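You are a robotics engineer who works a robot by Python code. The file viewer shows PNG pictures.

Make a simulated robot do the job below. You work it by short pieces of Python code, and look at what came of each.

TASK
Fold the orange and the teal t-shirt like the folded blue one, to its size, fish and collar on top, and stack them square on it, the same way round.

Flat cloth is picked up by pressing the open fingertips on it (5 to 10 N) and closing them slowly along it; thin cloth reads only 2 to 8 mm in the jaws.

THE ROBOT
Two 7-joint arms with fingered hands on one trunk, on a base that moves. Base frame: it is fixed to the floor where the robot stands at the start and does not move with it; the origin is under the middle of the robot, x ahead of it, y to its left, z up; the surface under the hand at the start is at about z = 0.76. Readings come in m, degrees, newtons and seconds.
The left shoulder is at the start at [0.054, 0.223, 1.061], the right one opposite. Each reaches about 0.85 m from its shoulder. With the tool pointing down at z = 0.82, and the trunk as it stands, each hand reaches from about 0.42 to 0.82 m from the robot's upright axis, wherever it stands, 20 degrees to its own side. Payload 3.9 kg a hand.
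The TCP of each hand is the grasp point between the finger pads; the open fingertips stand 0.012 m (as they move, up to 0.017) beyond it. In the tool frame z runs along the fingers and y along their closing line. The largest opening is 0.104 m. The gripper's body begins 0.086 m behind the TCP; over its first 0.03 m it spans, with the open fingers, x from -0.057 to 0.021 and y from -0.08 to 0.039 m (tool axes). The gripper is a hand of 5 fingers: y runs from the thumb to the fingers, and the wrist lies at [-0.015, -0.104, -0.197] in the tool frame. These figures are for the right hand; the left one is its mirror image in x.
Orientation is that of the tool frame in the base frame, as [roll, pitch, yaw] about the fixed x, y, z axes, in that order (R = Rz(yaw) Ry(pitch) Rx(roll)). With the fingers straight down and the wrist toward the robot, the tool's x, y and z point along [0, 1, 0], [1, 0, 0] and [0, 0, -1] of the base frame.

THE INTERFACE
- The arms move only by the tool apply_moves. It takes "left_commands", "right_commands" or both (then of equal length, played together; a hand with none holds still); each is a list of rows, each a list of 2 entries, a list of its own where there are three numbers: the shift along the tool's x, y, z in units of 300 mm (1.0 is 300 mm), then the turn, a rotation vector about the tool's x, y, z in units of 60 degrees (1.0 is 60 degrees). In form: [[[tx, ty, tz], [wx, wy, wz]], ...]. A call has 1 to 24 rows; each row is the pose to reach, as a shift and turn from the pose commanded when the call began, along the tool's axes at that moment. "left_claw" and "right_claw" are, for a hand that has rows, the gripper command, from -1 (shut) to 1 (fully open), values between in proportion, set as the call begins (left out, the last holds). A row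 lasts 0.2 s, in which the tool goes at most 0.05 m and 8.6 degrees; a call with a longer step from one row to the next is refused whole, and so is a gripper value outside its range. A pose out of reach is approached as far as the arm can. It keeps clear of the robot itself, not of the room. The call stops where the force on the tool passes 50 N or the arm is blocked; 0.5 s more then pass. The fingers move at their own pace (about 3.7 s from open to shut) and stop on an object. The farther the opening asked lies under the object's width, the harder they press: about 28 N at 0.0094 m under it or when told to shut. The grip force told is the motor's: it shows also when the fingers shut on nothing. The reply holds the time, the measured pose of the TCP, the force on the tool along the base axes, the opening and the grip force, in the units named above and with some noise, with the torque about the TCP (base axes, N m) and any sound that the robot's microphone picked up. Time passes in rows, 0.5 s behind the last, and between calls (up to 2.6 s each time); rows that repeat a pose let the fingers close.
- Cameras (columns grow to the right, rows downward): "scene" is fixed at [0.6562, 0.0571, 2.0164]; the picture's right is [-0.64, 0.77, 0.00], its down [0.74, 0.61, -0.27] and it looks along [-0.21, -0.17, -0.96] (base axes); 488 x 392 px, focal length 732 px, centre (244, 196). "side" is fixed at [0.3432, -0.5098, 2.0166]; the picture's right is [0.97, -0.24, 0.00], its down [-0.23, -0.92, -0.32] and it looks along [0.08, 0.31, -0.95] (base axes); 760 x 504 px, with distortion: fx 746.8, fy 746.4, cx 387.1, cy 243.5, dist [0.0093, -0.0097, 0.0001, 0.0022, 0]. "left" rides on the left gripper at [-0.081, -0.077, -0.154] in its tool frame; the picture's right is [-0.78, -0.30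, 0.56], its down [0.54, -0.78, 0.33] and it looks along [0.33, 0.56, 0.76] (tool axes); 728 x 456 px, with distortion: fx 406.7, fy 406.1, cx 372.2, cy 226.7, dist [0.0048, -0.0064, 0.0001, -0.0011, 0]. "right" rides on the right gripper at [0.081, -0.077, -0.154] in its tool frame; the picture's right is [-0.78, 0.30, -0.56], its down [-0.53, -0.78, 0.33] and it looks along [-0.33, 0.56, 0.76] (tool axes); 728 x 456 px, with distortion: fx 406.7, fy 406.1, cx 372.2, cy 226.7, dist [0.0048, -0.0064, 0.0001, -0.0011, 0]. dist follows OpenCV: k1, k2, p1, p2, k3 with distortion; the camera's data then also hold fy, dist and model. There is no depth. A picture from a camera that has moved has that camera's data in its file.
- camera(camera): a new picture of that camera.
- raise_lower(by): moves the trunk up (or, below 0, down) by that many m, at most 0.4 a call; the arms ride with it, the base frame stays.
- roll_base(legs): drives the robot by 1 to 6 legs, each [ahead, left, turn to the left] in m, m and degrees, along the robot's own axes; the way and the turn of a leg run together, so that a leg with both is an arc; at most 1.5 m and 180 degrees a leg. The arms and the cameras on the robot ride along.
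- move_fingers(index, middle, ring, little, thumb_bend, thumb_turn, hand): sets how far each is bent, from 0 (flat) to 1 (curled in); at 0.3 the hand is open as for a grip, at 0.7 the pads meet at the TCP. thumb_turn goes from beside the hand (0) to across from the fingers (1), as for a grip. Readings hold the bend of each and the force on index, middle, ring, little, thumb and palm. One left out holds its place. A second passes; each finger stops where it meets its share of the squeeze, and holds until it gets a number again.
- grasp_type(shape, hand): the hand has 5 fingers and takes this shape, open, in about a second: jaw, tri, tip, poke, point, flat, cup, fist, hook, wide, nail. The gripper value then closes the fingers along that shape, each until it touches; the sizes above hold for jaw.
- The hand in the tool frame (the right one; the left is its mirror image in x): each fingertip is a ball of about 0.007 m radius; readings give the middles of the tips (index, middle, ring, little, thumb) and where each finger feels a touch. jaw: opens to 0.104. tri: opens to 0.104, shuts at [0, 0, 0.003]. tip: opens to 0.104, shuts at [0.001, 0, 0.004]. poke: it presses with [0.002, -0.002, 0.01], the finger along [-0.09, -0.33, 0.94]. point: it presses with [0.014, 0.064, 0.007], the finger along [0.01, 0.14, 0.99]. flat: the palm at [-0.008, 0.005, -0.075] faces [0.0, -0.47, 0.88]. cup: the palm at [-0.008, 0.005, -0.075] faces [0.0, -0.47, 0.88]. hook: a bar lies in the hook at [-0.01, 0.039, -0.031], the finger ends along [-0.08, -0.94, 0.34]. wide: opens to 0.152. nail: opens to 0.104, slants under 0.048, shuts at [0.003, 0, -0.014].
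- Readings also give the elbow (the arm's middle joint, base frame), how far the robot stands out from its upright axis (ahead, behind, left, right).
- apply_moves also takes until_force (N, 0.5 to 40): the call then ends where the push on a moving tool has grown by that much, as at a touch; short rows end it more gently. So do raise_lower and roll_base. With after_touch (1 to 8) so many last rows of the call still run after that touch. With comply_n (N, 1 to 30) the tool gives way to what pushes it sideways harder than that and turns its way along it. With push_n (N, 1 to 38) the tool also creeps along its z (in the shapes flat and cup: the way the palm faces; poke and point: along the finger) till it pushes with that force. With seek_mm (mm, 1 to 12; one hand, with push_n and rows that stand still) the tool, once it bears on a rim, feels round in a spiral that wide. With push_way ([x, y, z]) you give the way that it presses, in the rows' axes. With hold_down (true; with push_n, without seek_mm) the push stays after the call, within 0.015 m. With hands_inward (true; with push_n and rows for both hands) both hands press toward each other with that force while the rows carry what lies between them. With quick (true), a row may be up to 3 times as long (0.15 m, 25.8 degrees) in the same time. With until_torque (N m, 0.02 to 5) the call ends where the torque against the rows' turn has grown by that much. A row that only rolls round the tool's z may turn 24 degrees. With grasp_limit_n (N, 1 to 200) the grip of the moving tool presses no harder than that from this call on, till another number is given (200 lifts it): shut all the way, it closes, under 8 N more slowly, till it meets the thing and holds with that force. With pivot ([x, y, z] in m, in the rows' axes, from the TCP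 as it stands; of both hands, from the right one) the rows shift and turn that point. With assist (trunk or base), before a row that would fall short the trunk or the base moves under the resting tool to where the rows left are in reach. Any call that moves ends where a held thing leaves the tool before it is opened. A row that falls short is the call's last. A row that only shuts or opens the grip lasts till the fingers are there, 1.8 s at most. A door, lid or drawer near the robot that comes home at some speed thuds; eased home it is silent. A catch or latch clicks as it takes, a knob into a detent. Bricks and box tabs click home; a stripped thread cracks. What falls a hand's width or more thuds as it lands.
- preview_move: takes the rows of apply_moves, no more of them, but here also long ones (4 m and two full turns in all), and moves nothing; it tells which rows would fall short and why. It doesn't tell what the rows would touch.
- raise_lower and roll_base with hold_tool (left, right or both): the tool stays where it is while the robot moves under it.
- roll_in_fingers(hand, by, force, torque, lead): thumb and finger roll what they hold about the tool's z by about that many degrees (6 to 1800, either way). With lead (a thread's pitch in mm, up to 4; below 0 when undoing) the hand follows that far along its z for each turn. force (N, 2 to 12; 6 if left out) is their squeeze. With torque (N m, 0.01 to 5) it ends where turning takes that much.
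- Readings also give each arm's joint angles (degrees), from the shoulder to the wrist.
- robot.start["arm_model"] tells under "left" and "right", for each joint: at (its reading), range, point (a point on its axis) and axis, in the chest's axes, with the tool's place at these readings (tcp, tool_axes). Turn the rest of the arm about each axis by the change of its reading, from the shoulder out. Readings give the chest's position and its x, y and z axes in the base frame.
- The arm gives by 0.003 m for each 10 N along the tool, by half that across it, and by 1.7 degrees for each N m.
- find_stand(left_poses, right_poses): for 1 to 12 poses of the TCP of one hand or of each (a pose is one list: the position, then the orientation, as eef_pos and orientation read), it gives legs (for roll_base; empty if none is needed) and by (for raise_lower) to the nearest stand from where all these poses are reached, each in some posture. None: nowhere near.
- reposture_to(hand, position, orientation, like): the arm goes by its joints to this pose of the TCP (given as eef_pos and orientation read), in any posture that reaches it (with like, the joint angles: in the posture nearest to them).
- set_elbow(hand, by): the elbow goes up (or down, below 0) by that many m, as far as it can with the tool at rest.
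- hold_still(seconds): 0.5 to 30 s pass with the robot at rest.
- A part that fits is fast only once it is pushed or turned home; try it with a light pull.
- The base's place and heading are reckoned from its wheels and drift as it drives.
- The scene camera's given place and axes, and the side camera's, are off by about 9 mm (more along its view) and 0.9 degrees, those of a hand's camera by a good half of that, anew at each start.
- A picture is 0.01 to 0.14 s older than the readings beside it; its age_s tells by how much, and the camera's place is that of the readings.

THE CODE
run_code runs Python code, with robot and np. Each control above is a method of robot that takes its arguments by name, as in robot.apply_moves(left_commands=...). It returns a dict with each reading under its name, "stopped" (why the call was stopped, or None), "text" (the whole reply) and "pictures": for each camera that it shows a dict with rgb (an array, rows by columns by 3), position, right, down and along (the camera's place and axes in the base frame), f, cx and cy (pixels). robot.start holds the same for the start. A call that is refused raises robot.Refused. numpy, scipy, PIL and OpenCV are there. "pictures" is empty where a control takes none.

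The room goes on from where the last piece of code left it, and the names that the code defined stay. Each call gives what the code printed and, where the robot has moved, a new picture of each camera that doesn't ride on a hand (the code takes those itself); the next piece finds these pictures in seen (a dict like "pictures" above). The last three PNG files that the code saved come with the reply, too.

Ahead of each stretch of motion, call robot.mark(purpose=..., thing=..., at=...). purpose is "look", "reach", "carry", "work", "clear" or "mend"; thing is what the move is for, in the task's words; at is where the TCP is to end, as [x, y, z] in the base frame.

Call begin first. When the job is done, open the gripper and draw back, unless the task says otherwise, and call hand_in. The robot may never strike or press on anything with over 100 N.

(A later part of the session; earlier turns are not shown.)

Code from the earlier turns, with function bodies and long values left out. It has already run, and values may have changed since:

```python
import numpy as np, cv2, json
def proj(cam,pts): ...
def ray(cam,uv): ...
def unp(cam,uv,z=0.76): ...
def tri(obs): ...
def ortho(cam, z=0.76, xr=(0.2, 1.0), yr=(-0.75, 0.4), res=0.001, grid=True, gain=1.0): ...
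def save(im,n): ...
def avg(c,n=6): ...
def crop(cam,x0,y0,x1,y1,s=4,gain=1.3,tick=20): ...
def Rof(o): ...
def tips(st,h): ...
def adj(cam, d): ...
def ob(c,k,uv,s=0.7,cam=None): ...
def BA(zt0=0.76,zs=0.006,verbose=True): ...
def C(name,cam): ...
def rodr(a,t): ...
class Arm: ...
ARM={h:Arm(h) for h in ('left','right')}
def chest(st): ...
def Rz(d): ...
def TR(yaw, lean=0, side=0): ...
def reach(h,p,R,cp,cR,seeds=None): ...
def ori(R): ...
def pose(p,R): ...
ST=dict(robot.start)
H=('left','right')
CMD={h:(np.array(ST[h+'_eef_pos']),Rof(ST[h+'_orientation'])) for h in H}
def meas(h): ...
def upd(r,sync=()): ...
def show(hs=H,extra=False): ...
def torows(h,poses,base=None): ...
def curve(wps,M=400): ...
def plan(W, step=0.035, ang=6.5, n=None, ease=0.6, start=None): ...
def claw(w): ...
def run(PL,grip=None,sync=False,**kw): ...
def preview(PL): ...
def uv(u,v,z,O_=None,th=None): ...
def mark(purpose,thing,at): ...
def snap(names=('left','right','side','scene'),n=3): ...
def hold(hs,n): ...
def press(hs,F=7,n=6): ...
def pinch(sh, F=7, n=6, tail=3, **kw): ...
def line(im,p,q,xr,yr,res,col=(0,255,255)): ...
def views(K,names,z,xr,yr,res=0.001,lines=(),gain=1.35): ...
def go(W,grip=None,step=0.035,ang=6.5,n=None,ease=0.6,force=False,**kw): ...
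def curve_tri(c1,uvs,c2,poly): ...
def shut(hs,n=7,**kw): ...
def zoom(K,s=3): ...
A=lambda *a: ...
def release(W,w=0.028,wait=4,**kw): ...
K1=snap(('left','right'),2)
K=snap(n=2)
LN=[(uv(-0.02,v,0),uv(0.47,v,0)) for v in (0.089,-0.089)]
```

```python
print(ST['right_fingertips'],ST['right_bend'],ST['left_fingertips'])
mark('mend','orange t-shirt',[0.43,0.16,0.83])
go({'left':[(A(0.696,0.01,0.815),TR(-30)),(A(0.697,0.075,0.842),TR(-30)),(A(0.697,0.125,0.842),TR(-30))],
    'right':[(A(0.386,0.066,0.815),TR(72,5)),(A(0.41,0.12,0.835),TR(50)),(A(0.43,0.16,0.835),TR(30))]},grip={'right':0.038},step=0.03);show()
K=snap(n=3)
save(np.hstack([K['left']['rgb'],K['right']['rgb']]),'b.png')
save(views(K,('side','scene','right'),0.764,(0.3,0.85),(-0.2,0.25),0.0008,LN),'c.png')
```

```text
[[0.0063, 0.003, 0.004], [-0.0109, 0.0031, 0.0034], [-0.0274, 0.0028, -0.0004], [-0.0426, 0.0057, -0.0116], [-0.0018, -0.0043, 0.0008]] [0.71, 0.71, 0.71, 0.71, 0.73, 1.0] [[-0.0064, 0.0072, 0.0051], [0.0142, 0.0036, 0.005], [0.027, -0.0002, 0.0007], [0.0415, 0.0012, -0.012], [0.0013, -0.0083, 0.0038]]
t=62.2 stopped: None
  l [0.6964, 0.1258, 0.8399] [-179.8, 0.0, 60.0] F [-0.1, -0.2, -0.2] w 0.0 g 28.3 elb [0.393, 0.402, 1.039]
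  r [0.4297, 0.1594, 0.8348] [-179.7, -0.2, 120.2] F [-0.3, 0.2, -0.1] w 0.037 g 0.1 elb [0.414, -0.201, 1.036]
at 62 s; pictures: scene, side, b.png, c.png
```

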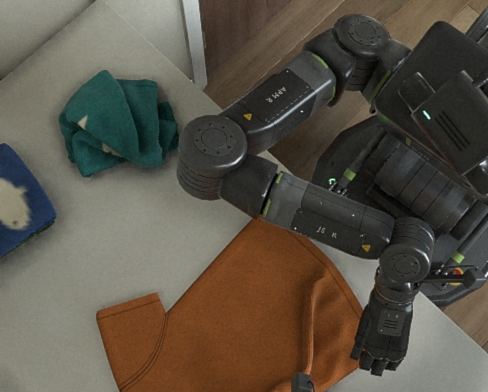

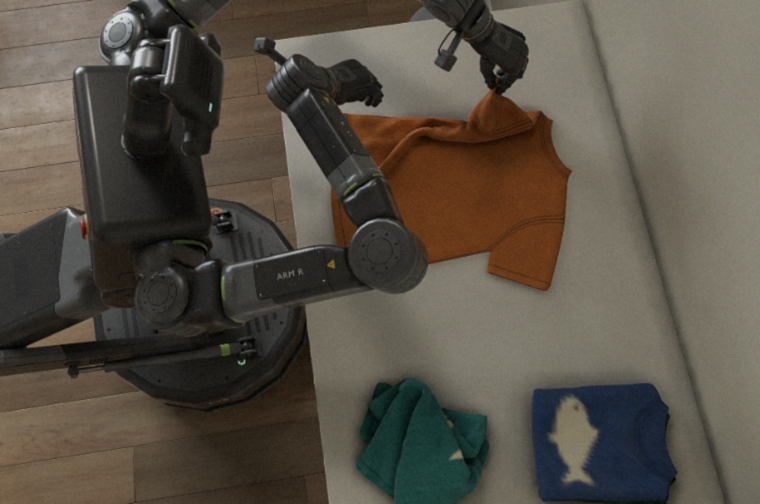

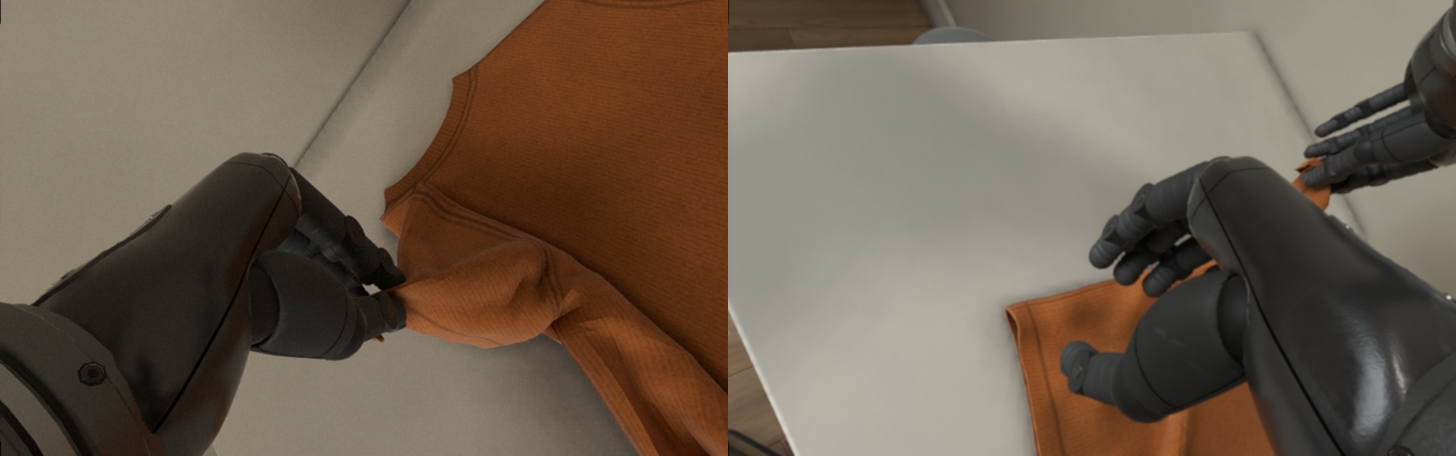

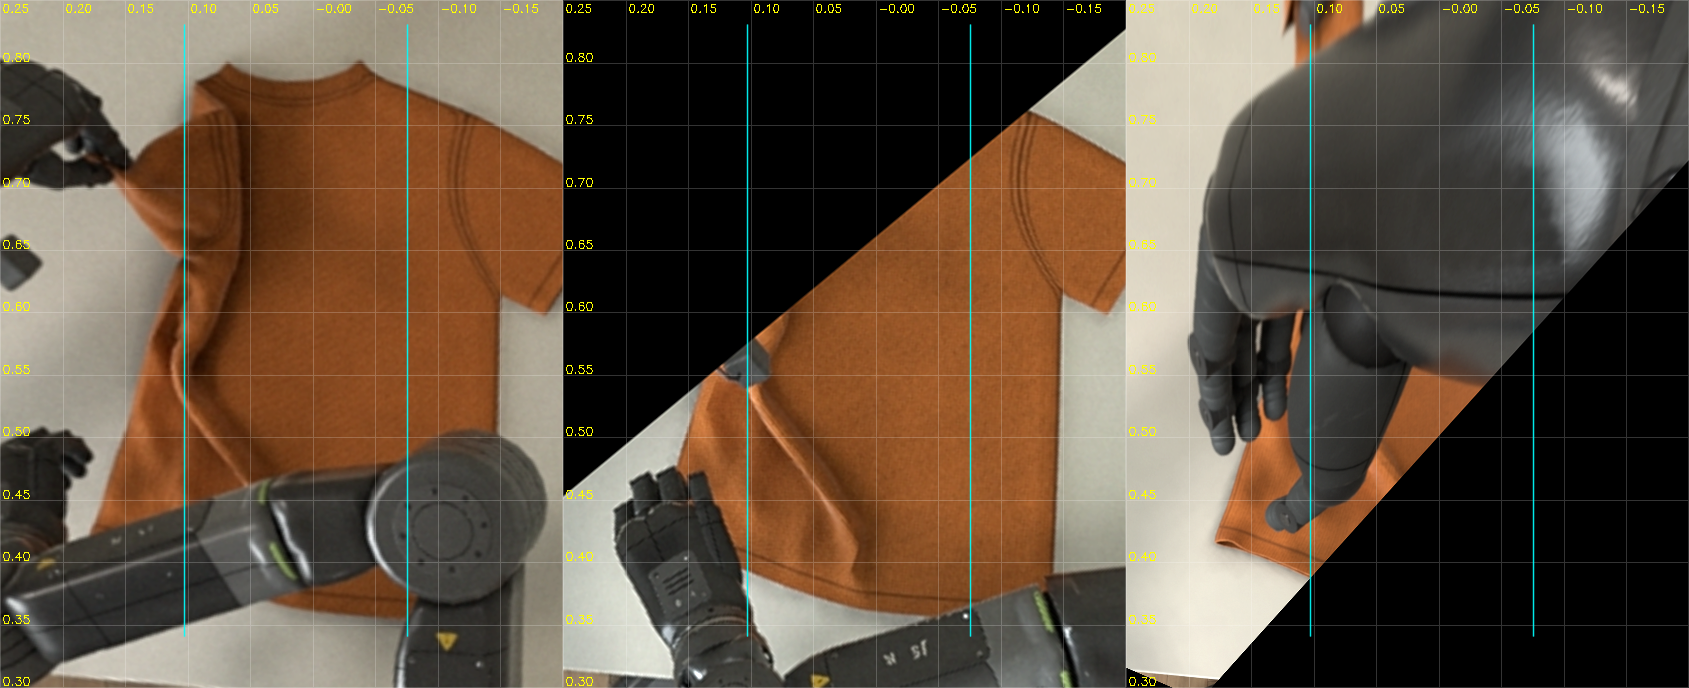

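```python
print(unp(K['right'],[(277.5,306),(390,281)],0.764))
g=A(0.4545,0.156,0.777)
mark('mend','orange t-shirt',g)
go({'right':[(g+[0,0,0.025],TR(-12)),(g,TR(-18))]},grip={'right':0.046},step=0.025,ang=7.5)
press(['right'],7,4);show(['right'],True)
K1=snap(('left','right'),2)
pinch({'right':0.0},F=7,n=6,tail=2);show(['right'],extra=True)
K=snap(('left','right'),2)
save(np.hstack([crop(K1['right'],230,190,510,420,3,1.4,50),crop(K['right'],230,190,510,420,3,1.4,50)]),'a.png')
```

```text
[[0.41730882 0.17969591 0.764     ]
 [0.49823201 0.15023807 0.764     ]]
t=65.9 stopped: None
  r [0.4546, 0.1558, 0.7726] [-180.0, 0.3, 72.1] F [0.1, -0.6, 7.6] w 0.046 g 0.0 elb [0.418, -0.117, 1.019]
    ff [0.1, 0.0, 0.0, 0.0, 0.0, 0.0] tips [[0.0061, 0.0301, 0.0041], [-0.011, 0.0304, 0.0043], [-0.028, 0.0301, 0.0005], [-0.0427, 0.0318, -0.0124], [-0.001, -0.0312, 0.0029]] q [123.4, -4.5, -95.5, 104.6, 72.0, -102.1, 124.6]
t=69.9 stopped: None
  r [0.4542, 0.1565, 0.7729] [-179.9, 0.1, 72.2] F [-0.7, 1.3, 6.9] w 0.0 g 28.4 elb [0.418, -0.118, 1.019]
    ff [0.0, 0.0, 0.0, 0.0, 0.1, 0.0] tips [[0.0058, 0.003, 0.0032], [-0.0113, 0.0028, 0.0038], [-0.0281, 0.0007, 0.0003], [-0.0431, 0.0024, -0.0122], [-0.0013, -0.0097, 0.0037]] q [123.3, -4.4, -95.4, 104.7, 72.0, -102.0, 124.5]
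at 70 s; pictures: scene, side, a.png
```

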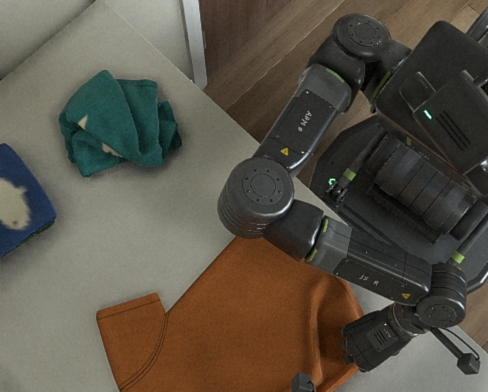

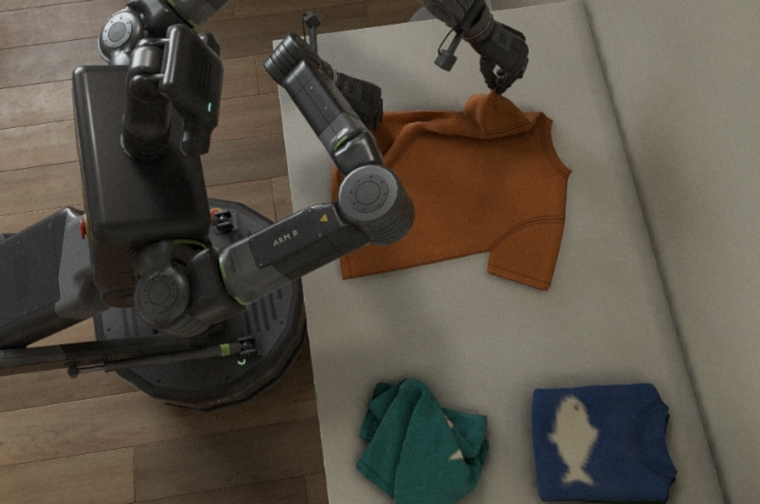

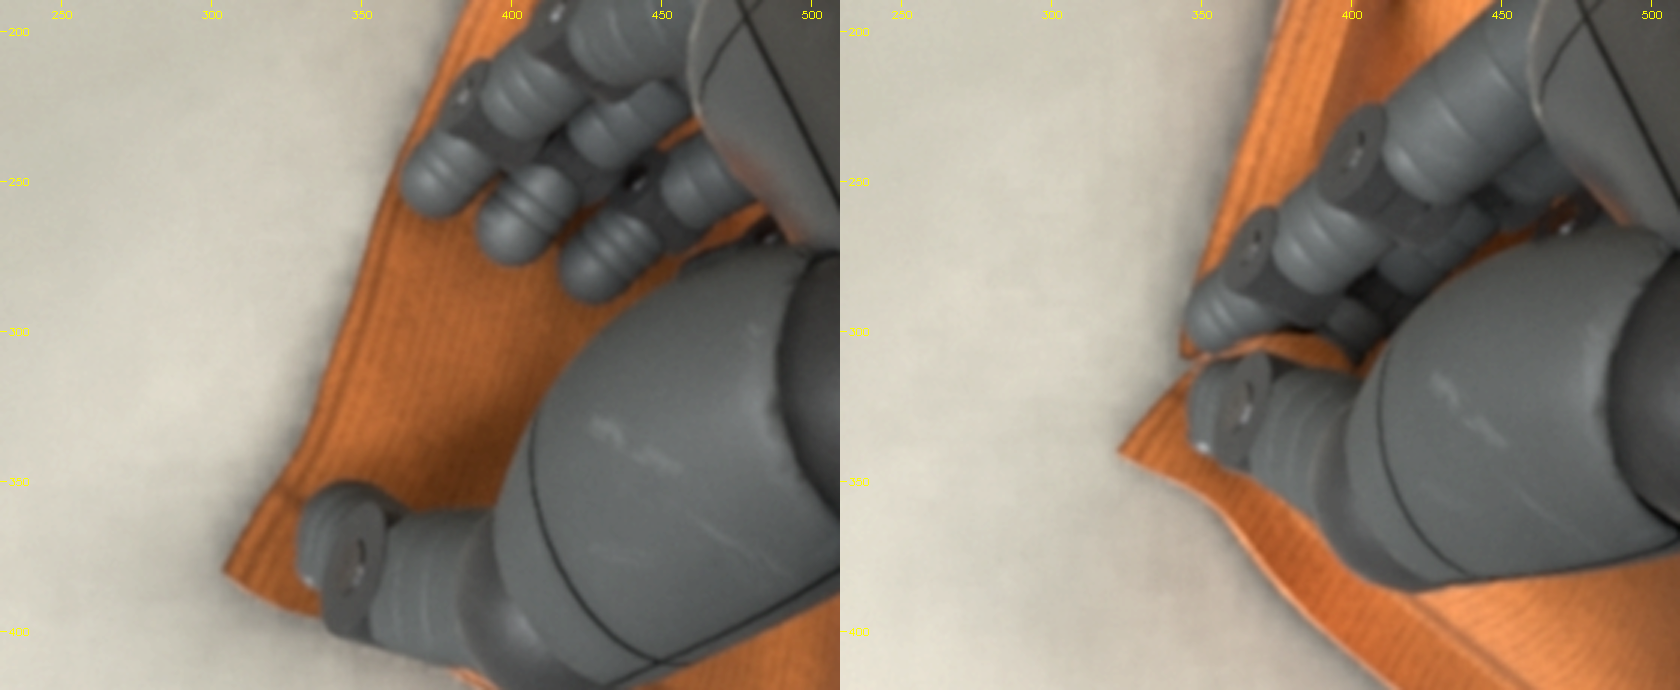

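```python
mark('work','orange t-shirt',[0.697,0.015,0.79])
go({'left':[(A(0.698,0.198,0.815),TR(-28)),(A(0.70,0.165,0.858),TR(-28)),(A(0.70,0.105,0.872),TR(-28)),(A(0.70,0.05,0.835),TR(-28)),(A(0.70,0.018,0.792),TR(-28))],
    'right':[(A(0.424,0.172,0.795),TR(-4)),(A(0.424,0.145,0.822),TR(0)),(A(0.424,0.105,0.830),TR(4)),(A(0.424,0.066,0.812),TR(6)),(A(0.424,0.044,0.789),TR(8))]},step=0.03);show()
K=snap(n=2)
save(np.hstack([K['left']['rgb'],K['right']['rgb']]),'b.png')
save(views(K,('side','scene','left','right'),0.766,(0.3,0.85),(-0.2,0.2),0.001,LN),'c.png')
```

```text
t=73.9 stopped: None
  l [0.6996, 0.0181, 0.7896] [-180.0, -0.2, 61.9] F [-0.4, 0.2, 0.1] w 0.0 g 27.9 elb [0.419, 0.313, 1.023]
  r [0.4249, 0.0426, 0.7874] [-179.9, -0.1, 98.1] F [0.2, -0.1, 0.3] w 0.0 g 27.7 elb [0.401, -0.278, 1.014]
at 74 s; pictures: scene, side, b.png, c.png
```

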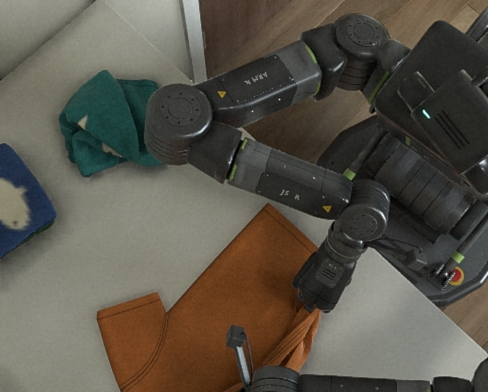

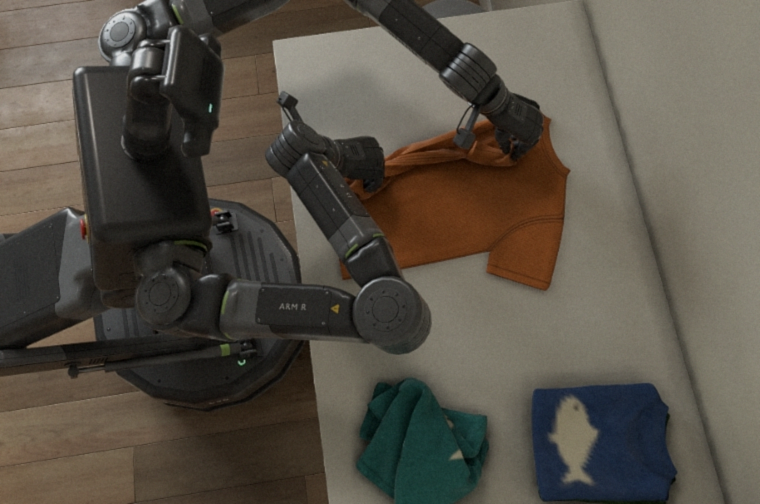

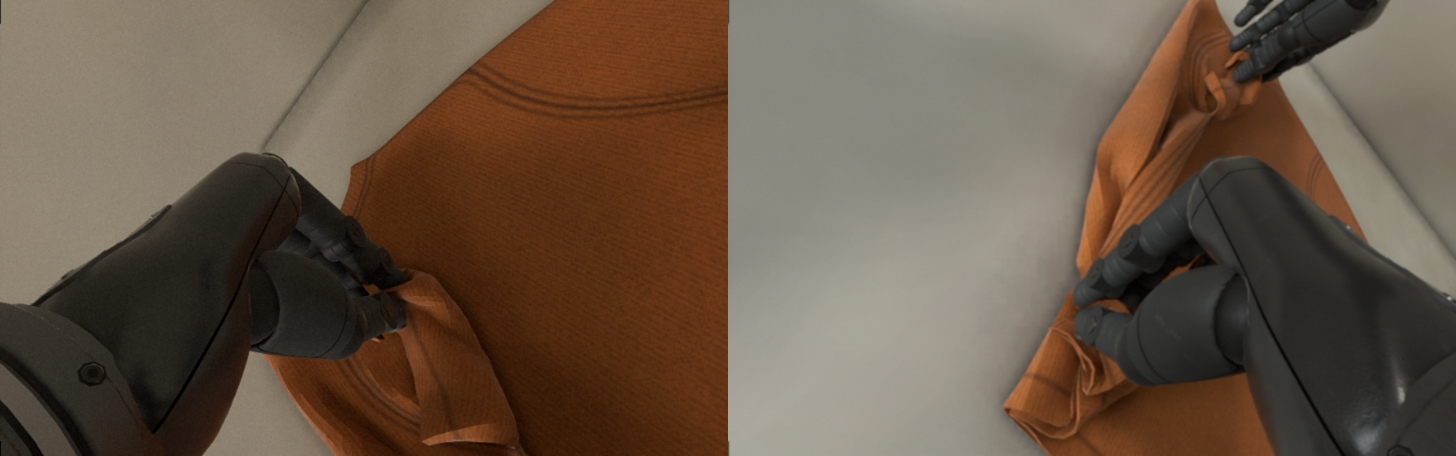

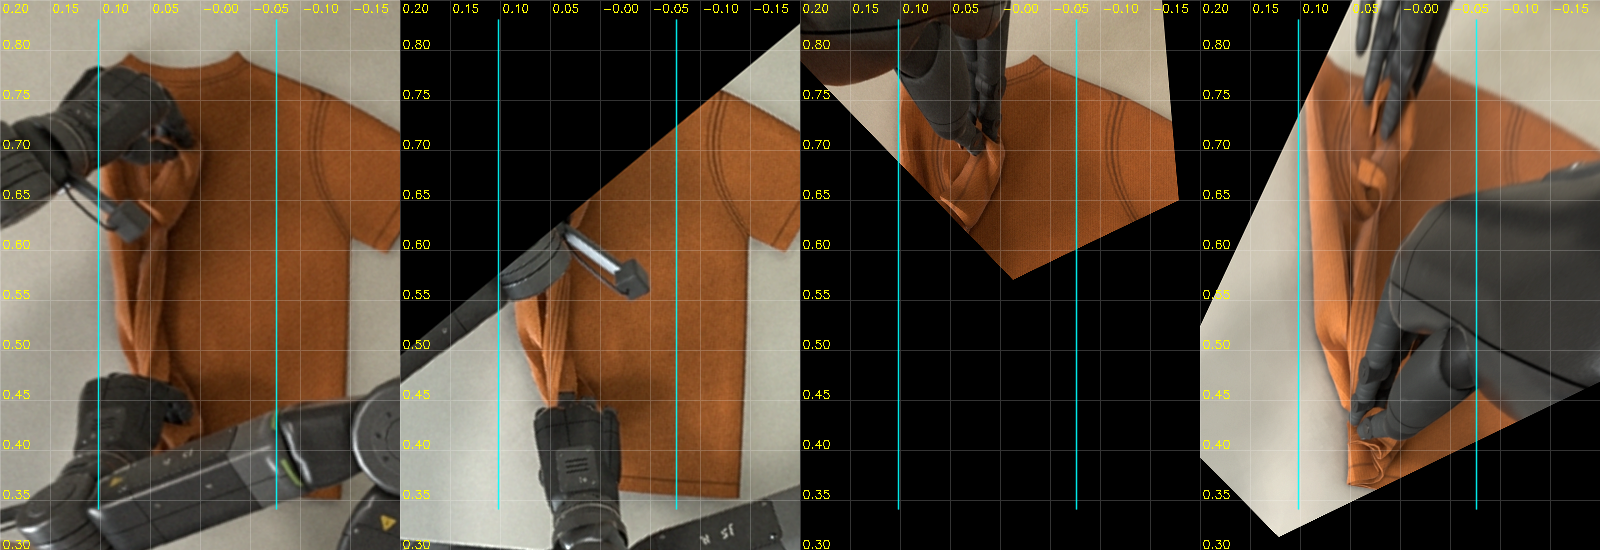

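```python
def Rx(d): return rodr(A(1,0,0),np.radians(d))
def Ry(d): return rodr(A(0,1,0),np.radians(d))
def sim(PL,st=None,verbose=True):
    st=st or ST;cp,cR=chest(st);out={}
    for h in PL:
        q=np.radians(st[h+'_joint angles']);E=[];Wr=[];Q=[];er=[]
        for p,R in PL[h]:
            q,e,ps=ARM[h].ik(cR.T@(p-cp),cR.T@R,q,it=30,marg=3)
            E.append(cp+cR@ps[3]);Wr.append(cp+cR@ps[6]);Q.append(np.degrees(q));er.append(e)
        E=np.array(E);Wr=np.array(Wr);out[h]=(E,Wr,np.array(Q))
        if verbose: print(h,'elbow min z %.3f min y %.3f end'%(E[:,2].min(),E[:,1].min()),np.round(E[-1],3),'wrist end',np.round(Wr[-1],3),'minz %.3f'%Wr[:,2].min(),'q',np.round(Q[-1]),'err %.4f'%max(er))
    return out
W={'left':[(A(0.70,0.06,0.84),TR(-28)),(A(0.70,0.135,0.858),TR(-28)),(A(0.698,0.205,0.81),TR(-28)),(A(0.70,0.17,0.852),Rx(10)@TR(-28)),(A(0.70,0.11,0.868),Rx(22)@TR(-28)),(A(0.70,0.05,0.84),Rx(28)@TR(-28)),(A(0.70,0.014,0.805),Rx(30)@TR(-28))],
   'right':[(A(0.424,0.075,0.825),TR(6)),(A(0.422,0.135,0.822),TR(4)),(A(0.420,0.178,0.795),TR(4)),(A(0.422,0.155,0.815),Rx(22)@TR(6)),(A(0.424,0.115,0.832),Rx(48)@TR(8)),(A(0.424,0.075,0.824),Rx(60)@TR(10)),(A(0.424,0.050,0.807),Rx(62)@TR(10))]}
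PL=plan(W,step=0.03);print(len(PL['left']));sim(PL);print(preview(PL)['text'][:700])
print(ST['left_joint angles'],ST['right_joint angles'])
```

```text
25
left elbow min z 1.022 min y 0.191 end [0.409 0.191 1.024] wrist end [ 0.644 -0.022  0.961] minz 0.955 q [ 126.  -13. -114.   42.   90.  -73.   20.] err 0.0001
right elbow min z 0.854 min y -0.435 end [ 0.265 -0.435  0.854] wrist end [ 0.373 -0.099  0.85 ] minz 0.850 q [ 79.  60. -76. 141.  20. -32. 120.] err 0.0177
every row is in reach
left fingertips at the last pose, as now bent (base frame): [[0.703, 0.01, 0.794], [0.709, 0.026, 0.804], [0.712, 0.035, 0.814], [0.72, 0.04, 0.831], [0.692, 0.02, 0.801]]
right fingertips at the last pose, as now bent (base frame): [[0.426, 0.055, 0.809], [0.429, 0.048, 0.795], [0.429, 0.036, 0.781], [0.434, 0.019, 0.774], [0.416, 0.05, 0.802]]
[124.7, 8.6, -108.0, 66.6, 89.9, -50.1, 34.7] [122.9, 23.9, -91.7, 134.0, 65.5, -91.9, 102.5]
at 74 s; pictures: scene, side
```

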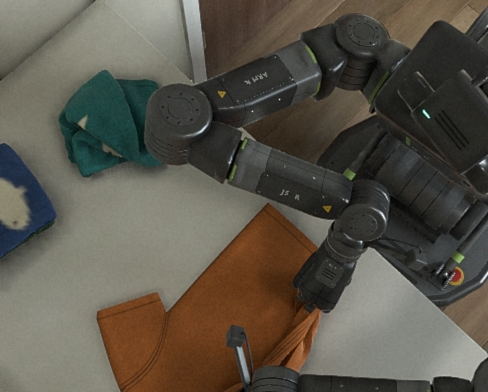

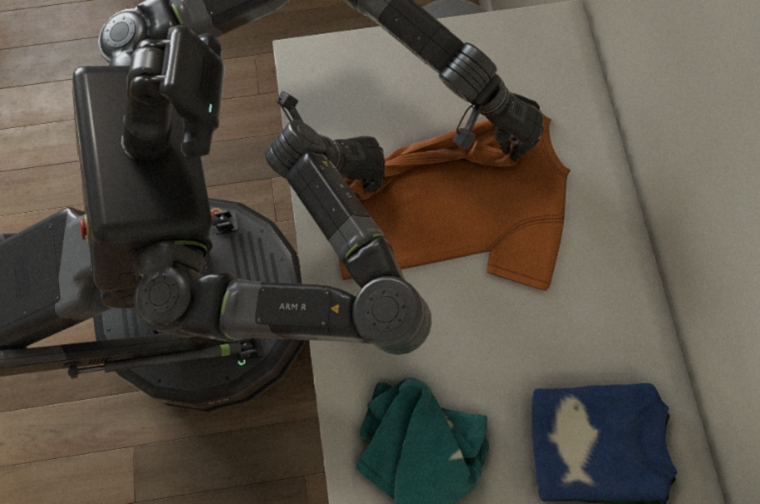

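```python
mark('mend','orange t-shirt',[0.698,0.205,0.81])
go({'left':[(A(0.70,0.06,0.84),TR(-28)),(A(0.70,0.135,0.858),TR(-28)),(A(0.698,0.208,0.808),TR(-28))],
   'right':[(A(0.424,0.075,0.825),TR(6)),(A(0.422,0.135,0.822),TR(4)),(A(0.420,0.178,0.795),TR(4))]},step=0.032)
K1=snap(n=1)
mark('work','orange t-shirt',[0.70,0.11,0.866])
go({'left':[(A(0.70,0.172,0.850),Rx(12)@TR(-28)),(A(0.70,0.112,0.866),Rx(26)@TR(-28))],
   'right':[(A(0.422,0.157,0.815),Rx(24)@TR(4)),(A(0.424,0.117,0.832),Rx(50)@TR(4))]},step=0.03);show()
K=snap(n=2)
save(np.vstack([np.hstack([K1['left']['rgb'],K1['right']['rgb']]),np.hstack([K['left']['rgb'],K['right']['rgb']])]),'b.png')
save(np.hstack([views(K1,('side',),0.764,(0.3,0.85),(-0.2,0.3),0.001,LN),views(K,('side','scene'),0.764,(0.3,0.85),(-0.2,0.3),0.001,LN)]),'c.png')
```

```text
t=80.5 stopped: None
  l [0.6994, 0.1125, 0.8634] [-166.9, -22.8, 59.3] F [-0.1, 0.3, -0.2] w 0.0 g 28.1 elb [0.402, 0.301, 1.076]
  r [0.4246, 0.1163, 0.8308] [175.6, -50.0, 96.0] F [-0.3, -0.4, -0.1] w 0.0 g 28.3 elb [0.373, -0.346, 0.917]
at 81 s; pictures: scene, side, b.png, c.png
```

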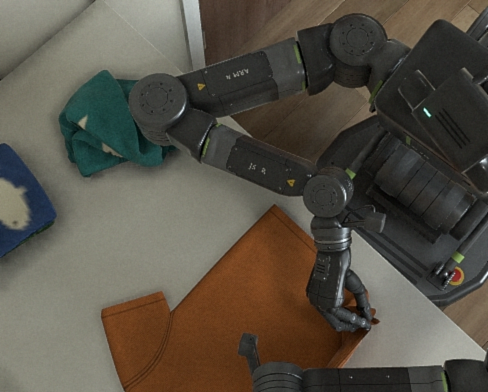

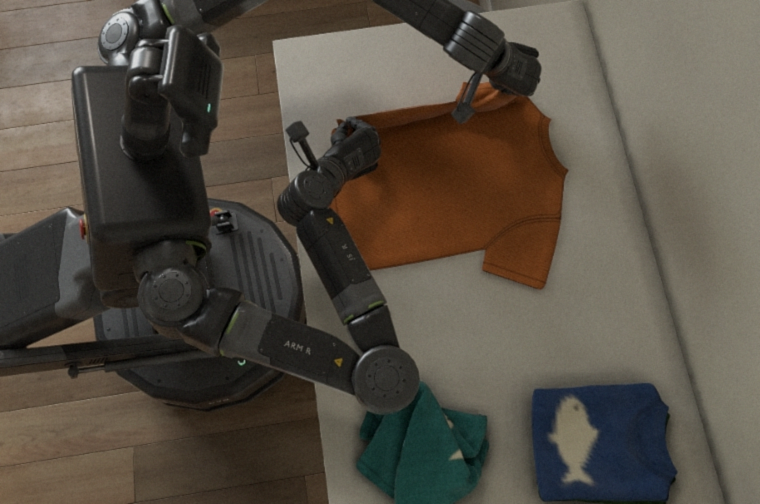

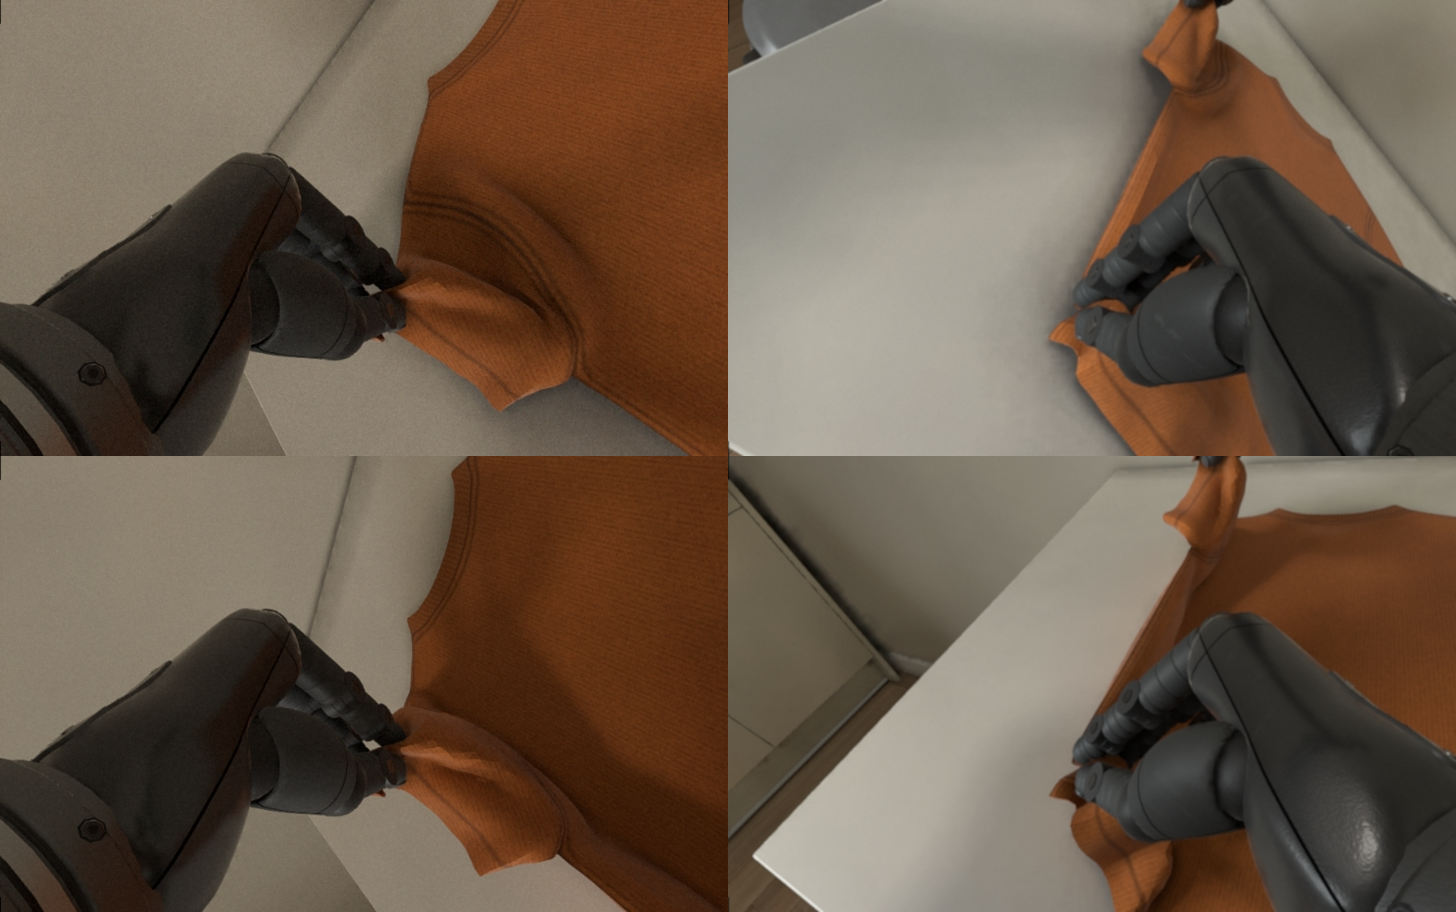

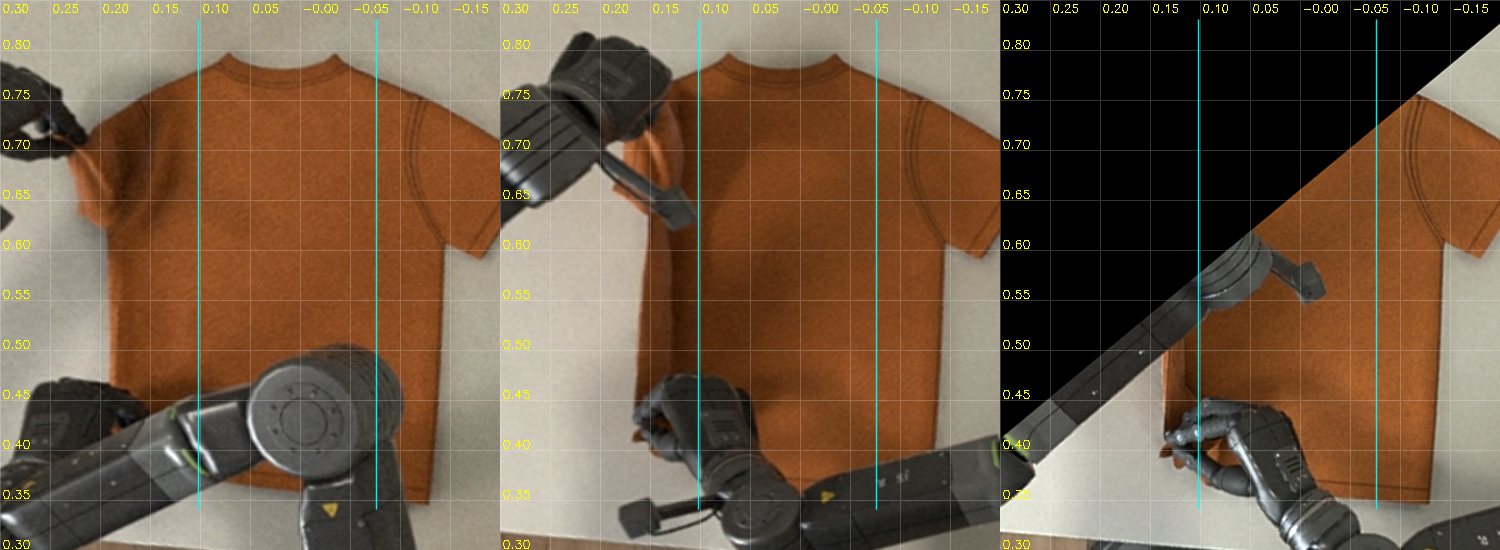

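```python
O=np.array([0.352,0.038]);TH=-2.4
LN=[(uv(-0.02,v,0),uv(0.47,v,0)) for v in (0.089,-0.089)]
W={'left':[(A(0.699,0.058,0.842),Rx(33)@TR(-28)),(A(0.698,0.022,0.803),Rx(36)@TR(-28))],
   'right':[(A(0.424,0.086,0.824),Rx(58)@TR(2)),(A(0.424,0.066,0.807),Rx(60)@TR(0))]}
sim(plan(W,step=0.02))
mark('work','orange t-shirt',[0.698,0.022,0.803])
go(W,step=0.02);show()
K=snap(n=2)
save(np.hstack([K['left']['rgb'],K['right']['rgb']]),'b.png')
save(views(K,('side','scene','right'),0.766,(0.3,0.85),(-0.2,0.2),0.0008,LN),'c.png')
```

```text
left elbow min z 1.019 min y 0.176 end [0.404 0.176 1.019] wrist end [ 0.642 -0.03   0.955] minz 0.955 q [ 125.  -16. -116.   39.   88.  -76.   18.] err 0.0001
right elbow min z 0.853 min y -0.410 end [ 0.3   -0.41   0.853] wrist end [ 0.374 -0.073  0.867] minz 0.867 q [ 83.  52. -75. 141.  29. -46. 123.] err 0.0198
Traceback (most recent call last):
  File "code34", line 8, in <module>
    go(W,step=0.02);show()
    ~~^^^^^^^^^^^^^
  File "code17", line 6, in go
    raise RuntimeError(t[:900])
RuntimeError: right hand would fall short: row 5, 6, 7, 8 (row 5: joint 4 at its end (1 is at the shoulder); short by 0.01 m and 1.0 degrees; the last pose is in reach with the trunk moved by 0.05 m; with assist the robot looks for a place from which the rows are in reach)
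left fingertips at the last pose, as now bent (base frame): [[0.701, 0.019, 0.791], [0.706, 0.035, 0.803], [0.71, 0.042, 0.815], [0.718, 0.045, 0.832], [0.69, 0.028, 0.799]]
right fingertips at the last pose, as now bent (base frame): [[0.426, 0.072, 0.809], [0.427, 0.063, 0.794], [0.424, 0.051, 0.781], [0.426, 0.033, 0.774], [0.415, 0.067, 0.803]]
at 81 s; pictures: scene, side
```

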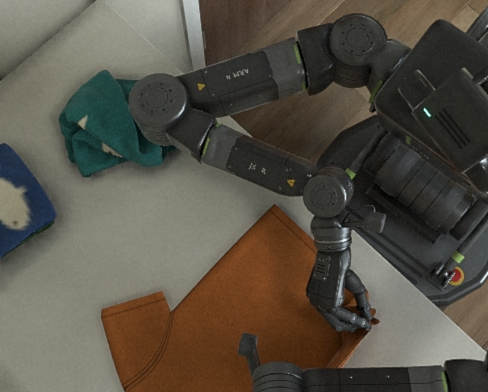

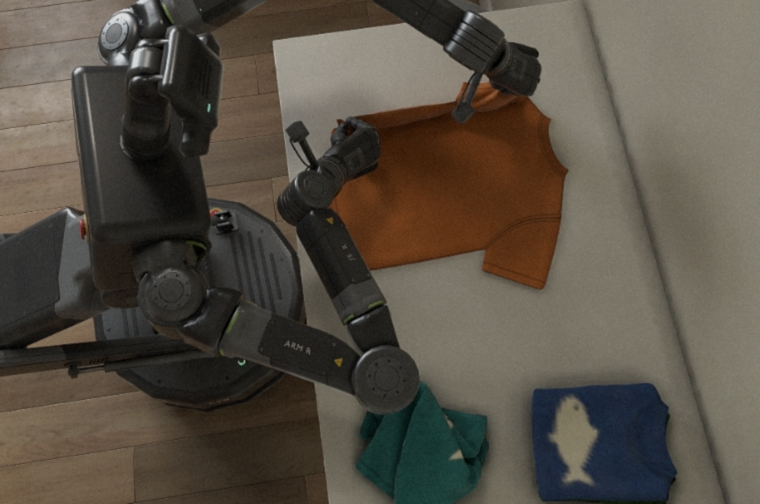

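```python
W={'left':[(A(0.699,0.058,0.842),Rx(33)@TR(-28)),(A(0.698,0.022,0.803),Rx(36)@TR(-28))],
   'right':[(A(0.424,0.086,0.824),Rz(8)@Rx(57)@TR(0)),(A(0.424,0.066,0.807),Rz(15)@Rx(58)@TR(-4))]}
sim(plan(W,step=0.02))
mark('work','orange t-shirt',[0.698,0.022,0.803])
go(W,step=0.02);show()
K=snap(n=2)
save(np.hstack([K['left']['rgb'],K['right']['rgb']]),'b.png')
save(views(K,('side','scene','right'),0.766,(0.3,0.85),(-0.2,0.2),0.0008,LN),'c.png')
```

```text
left elbow min z 1.019 min y 0.176 end [0.404 0.176 1.019] wrist end [ 0.642 -0.03   0.955] minz 0.955 q [ 125.  -16. -116.   39.   88.  -76.   18.] err 0.0001
right elbow min z 0.901 min y -0.423 end [ 0.301 -0.423  0.912] wrist end [ 0.389 -0.083  0.88 ] minz 0.880 q [100.  56. -89. 137.  49. -32. 110.] err 0.0047
t=82.8 stopped: None
  l [0.6974, 0.022, 0.8004] [-161.1, -31.5, 56.5] F [-0.1, 0.4, 0.1] w 0.0 g 28.2 elb [0.412, 0.189, 0.994]
  r [0.4249, 0.0648, 0.8054] [-173.8, -57.9, 97.6] F [0.0, -0.3, -0.2] w 0.0 g 27.9 elb [0.301, -0.423, 0.917]
at 83 s; pictures: scene, side, b.png, c.png
```

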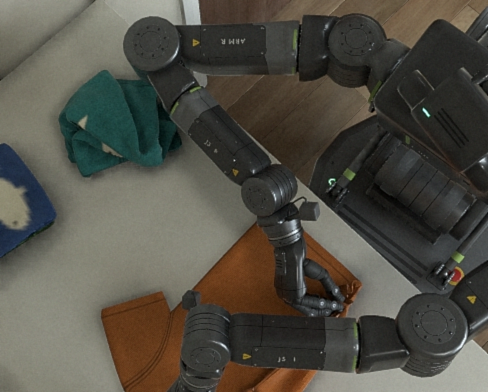

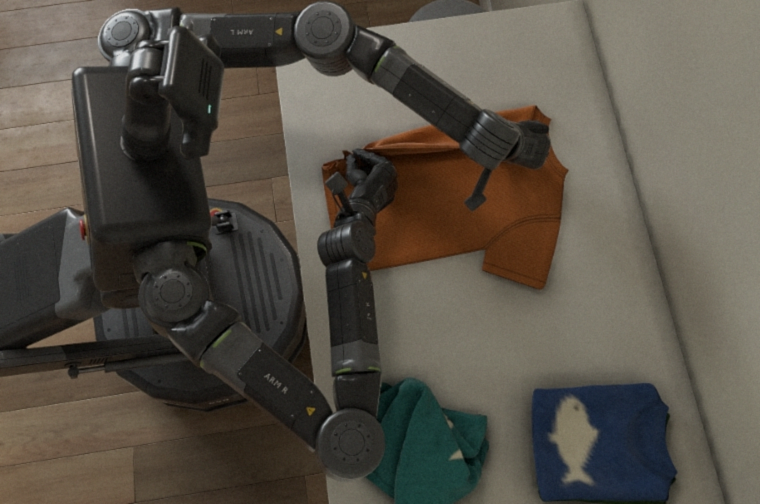

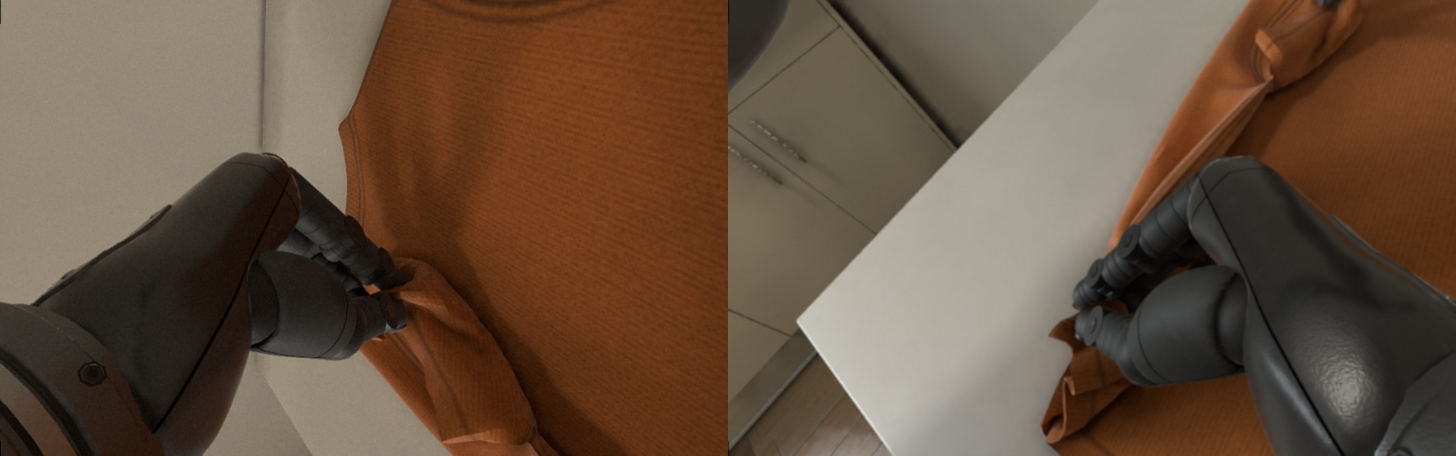

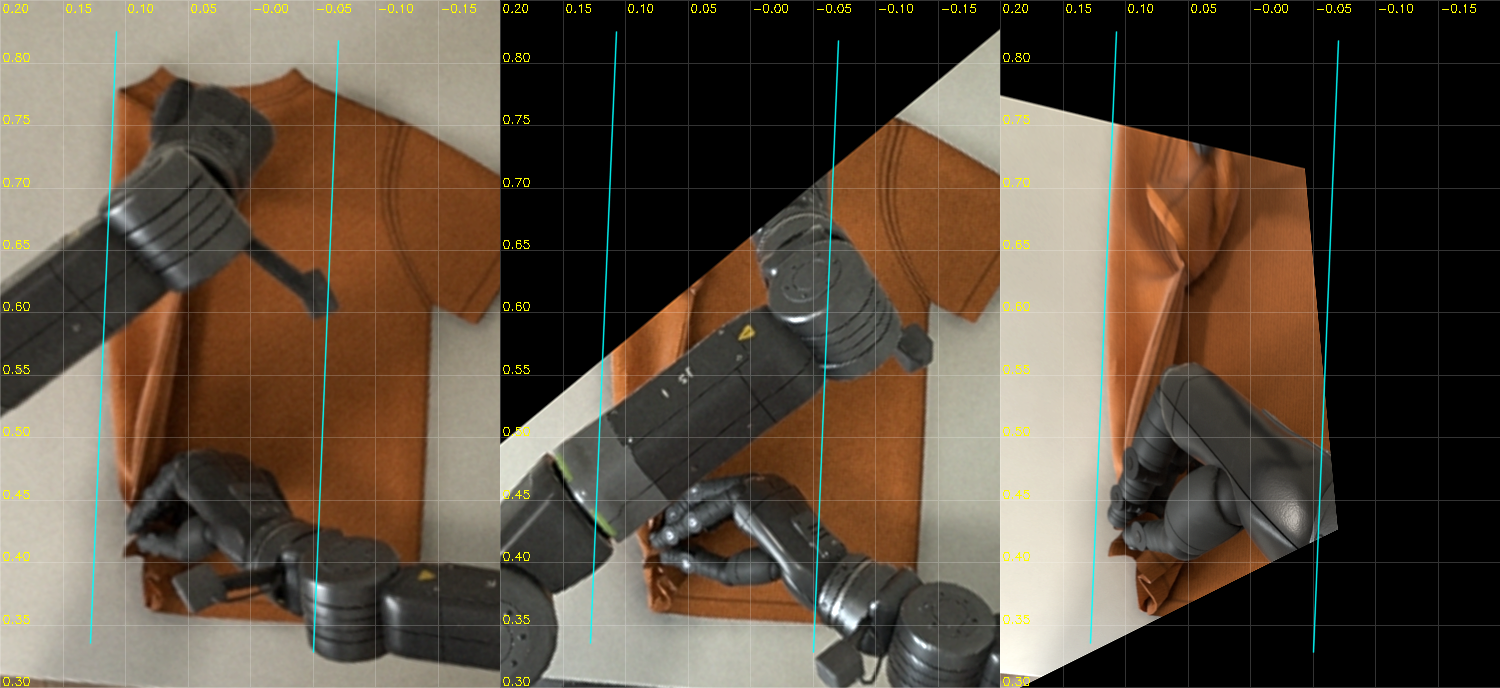

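```python
mark('clear','orange t-shirt',[0.66,0.03,0.88])
release({'left':[(A(0.698,0.018,0.825),Rx(32)@TR(-28)),(A(0.675,0.05,0.885),Rx(10)@TR(-35))],
         'right':[(A(0.425,0.055,0.835),Rz(17)@Rx(52)@TR(-2)),(A(0.45,0.0,0.89),Rz(25)@Rx(20)@TR(5))]},w=0.04,wait=5,step=0.028);show()
K=snap(n=3)
save(np.hstack([K['left']['rgb'],K['right']['rgb']]),'b.png')
save(views(K,('side','scene','right'),0.766,(0.3,0.85),(-0.2,0.2),0.0008,LN),'c.png')
```

```text
t=87.3 stopped: None
  l [0.6745, 0.0509, 0.8825] [-173.9, -8.3, 54.4] F [0.1, 0.3, -0.2] w 0.04 g 0.1 elb [0.421, 0.322, 1.007]
  r [0.4511, -0.0015, 0.8881] [178.2, -20.2, 120.4] F [-0.2, 0.1, 0.0] w 0.0402 g 0.1 elb [0.296, -0.411, 1.034]
at 87 s; pictures: scene, side, b.png, c.png
```

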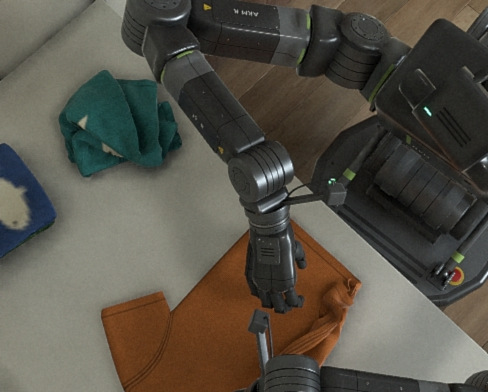

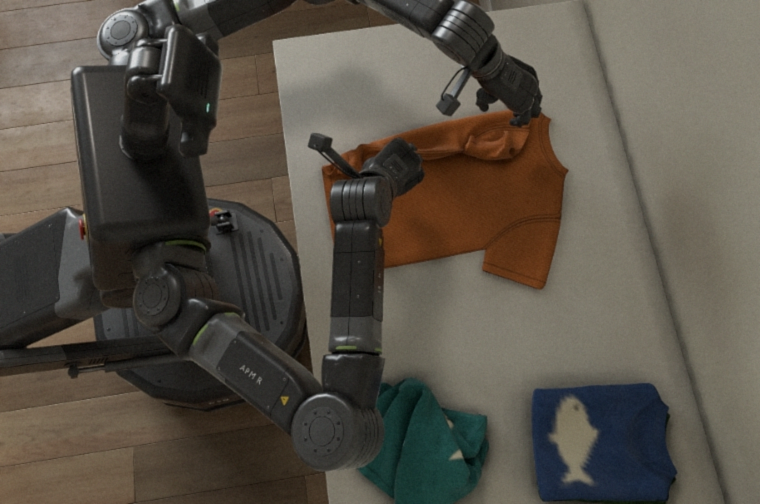

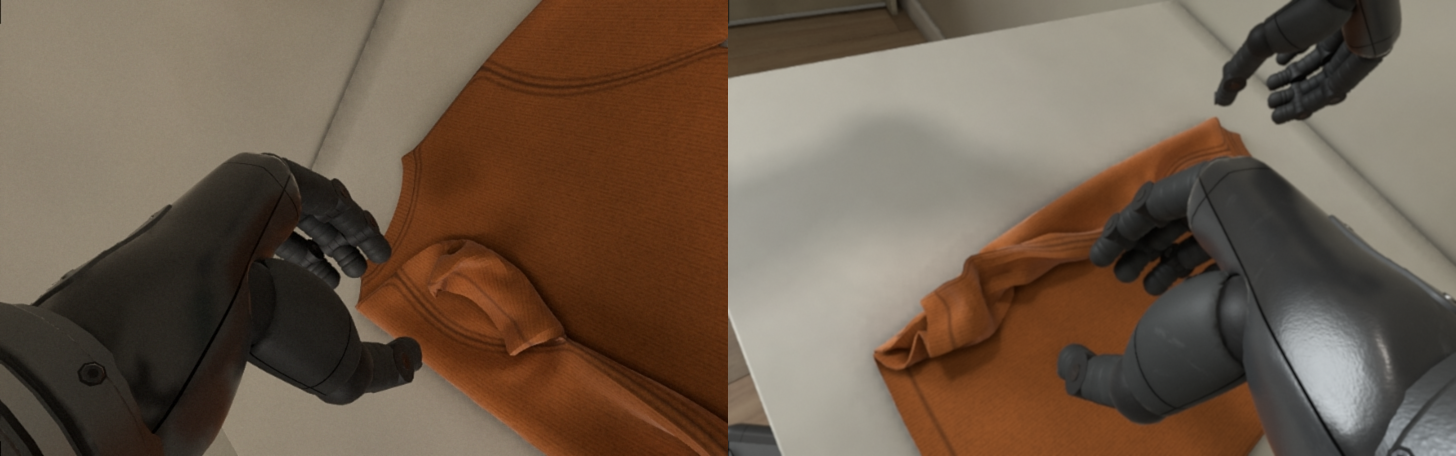

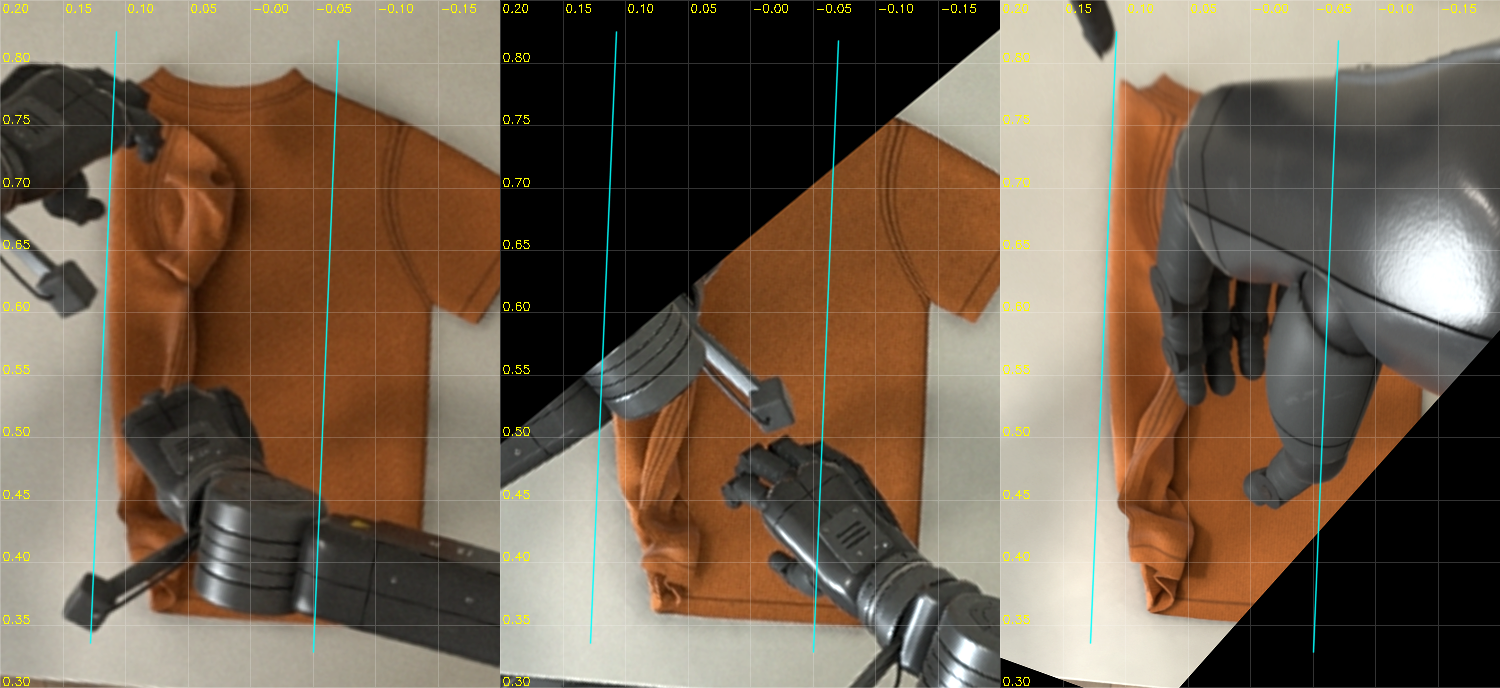

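```python
K=snap(n=6)
save(crop(K['right'],130,200,390,390,5,1.5,20),'a.png')
save(crop(K['left'],350,220,610,410,5,1.9,20),'b.png')
save(np.hstack([crop(K['scene'],290,260,380,370,8,1.6,10),crop(K['side'],450,95,550,205,8,1.6,10)]),'c.png')
```

```text
at 87 s; pictures: a.png, b.png, c.png
```

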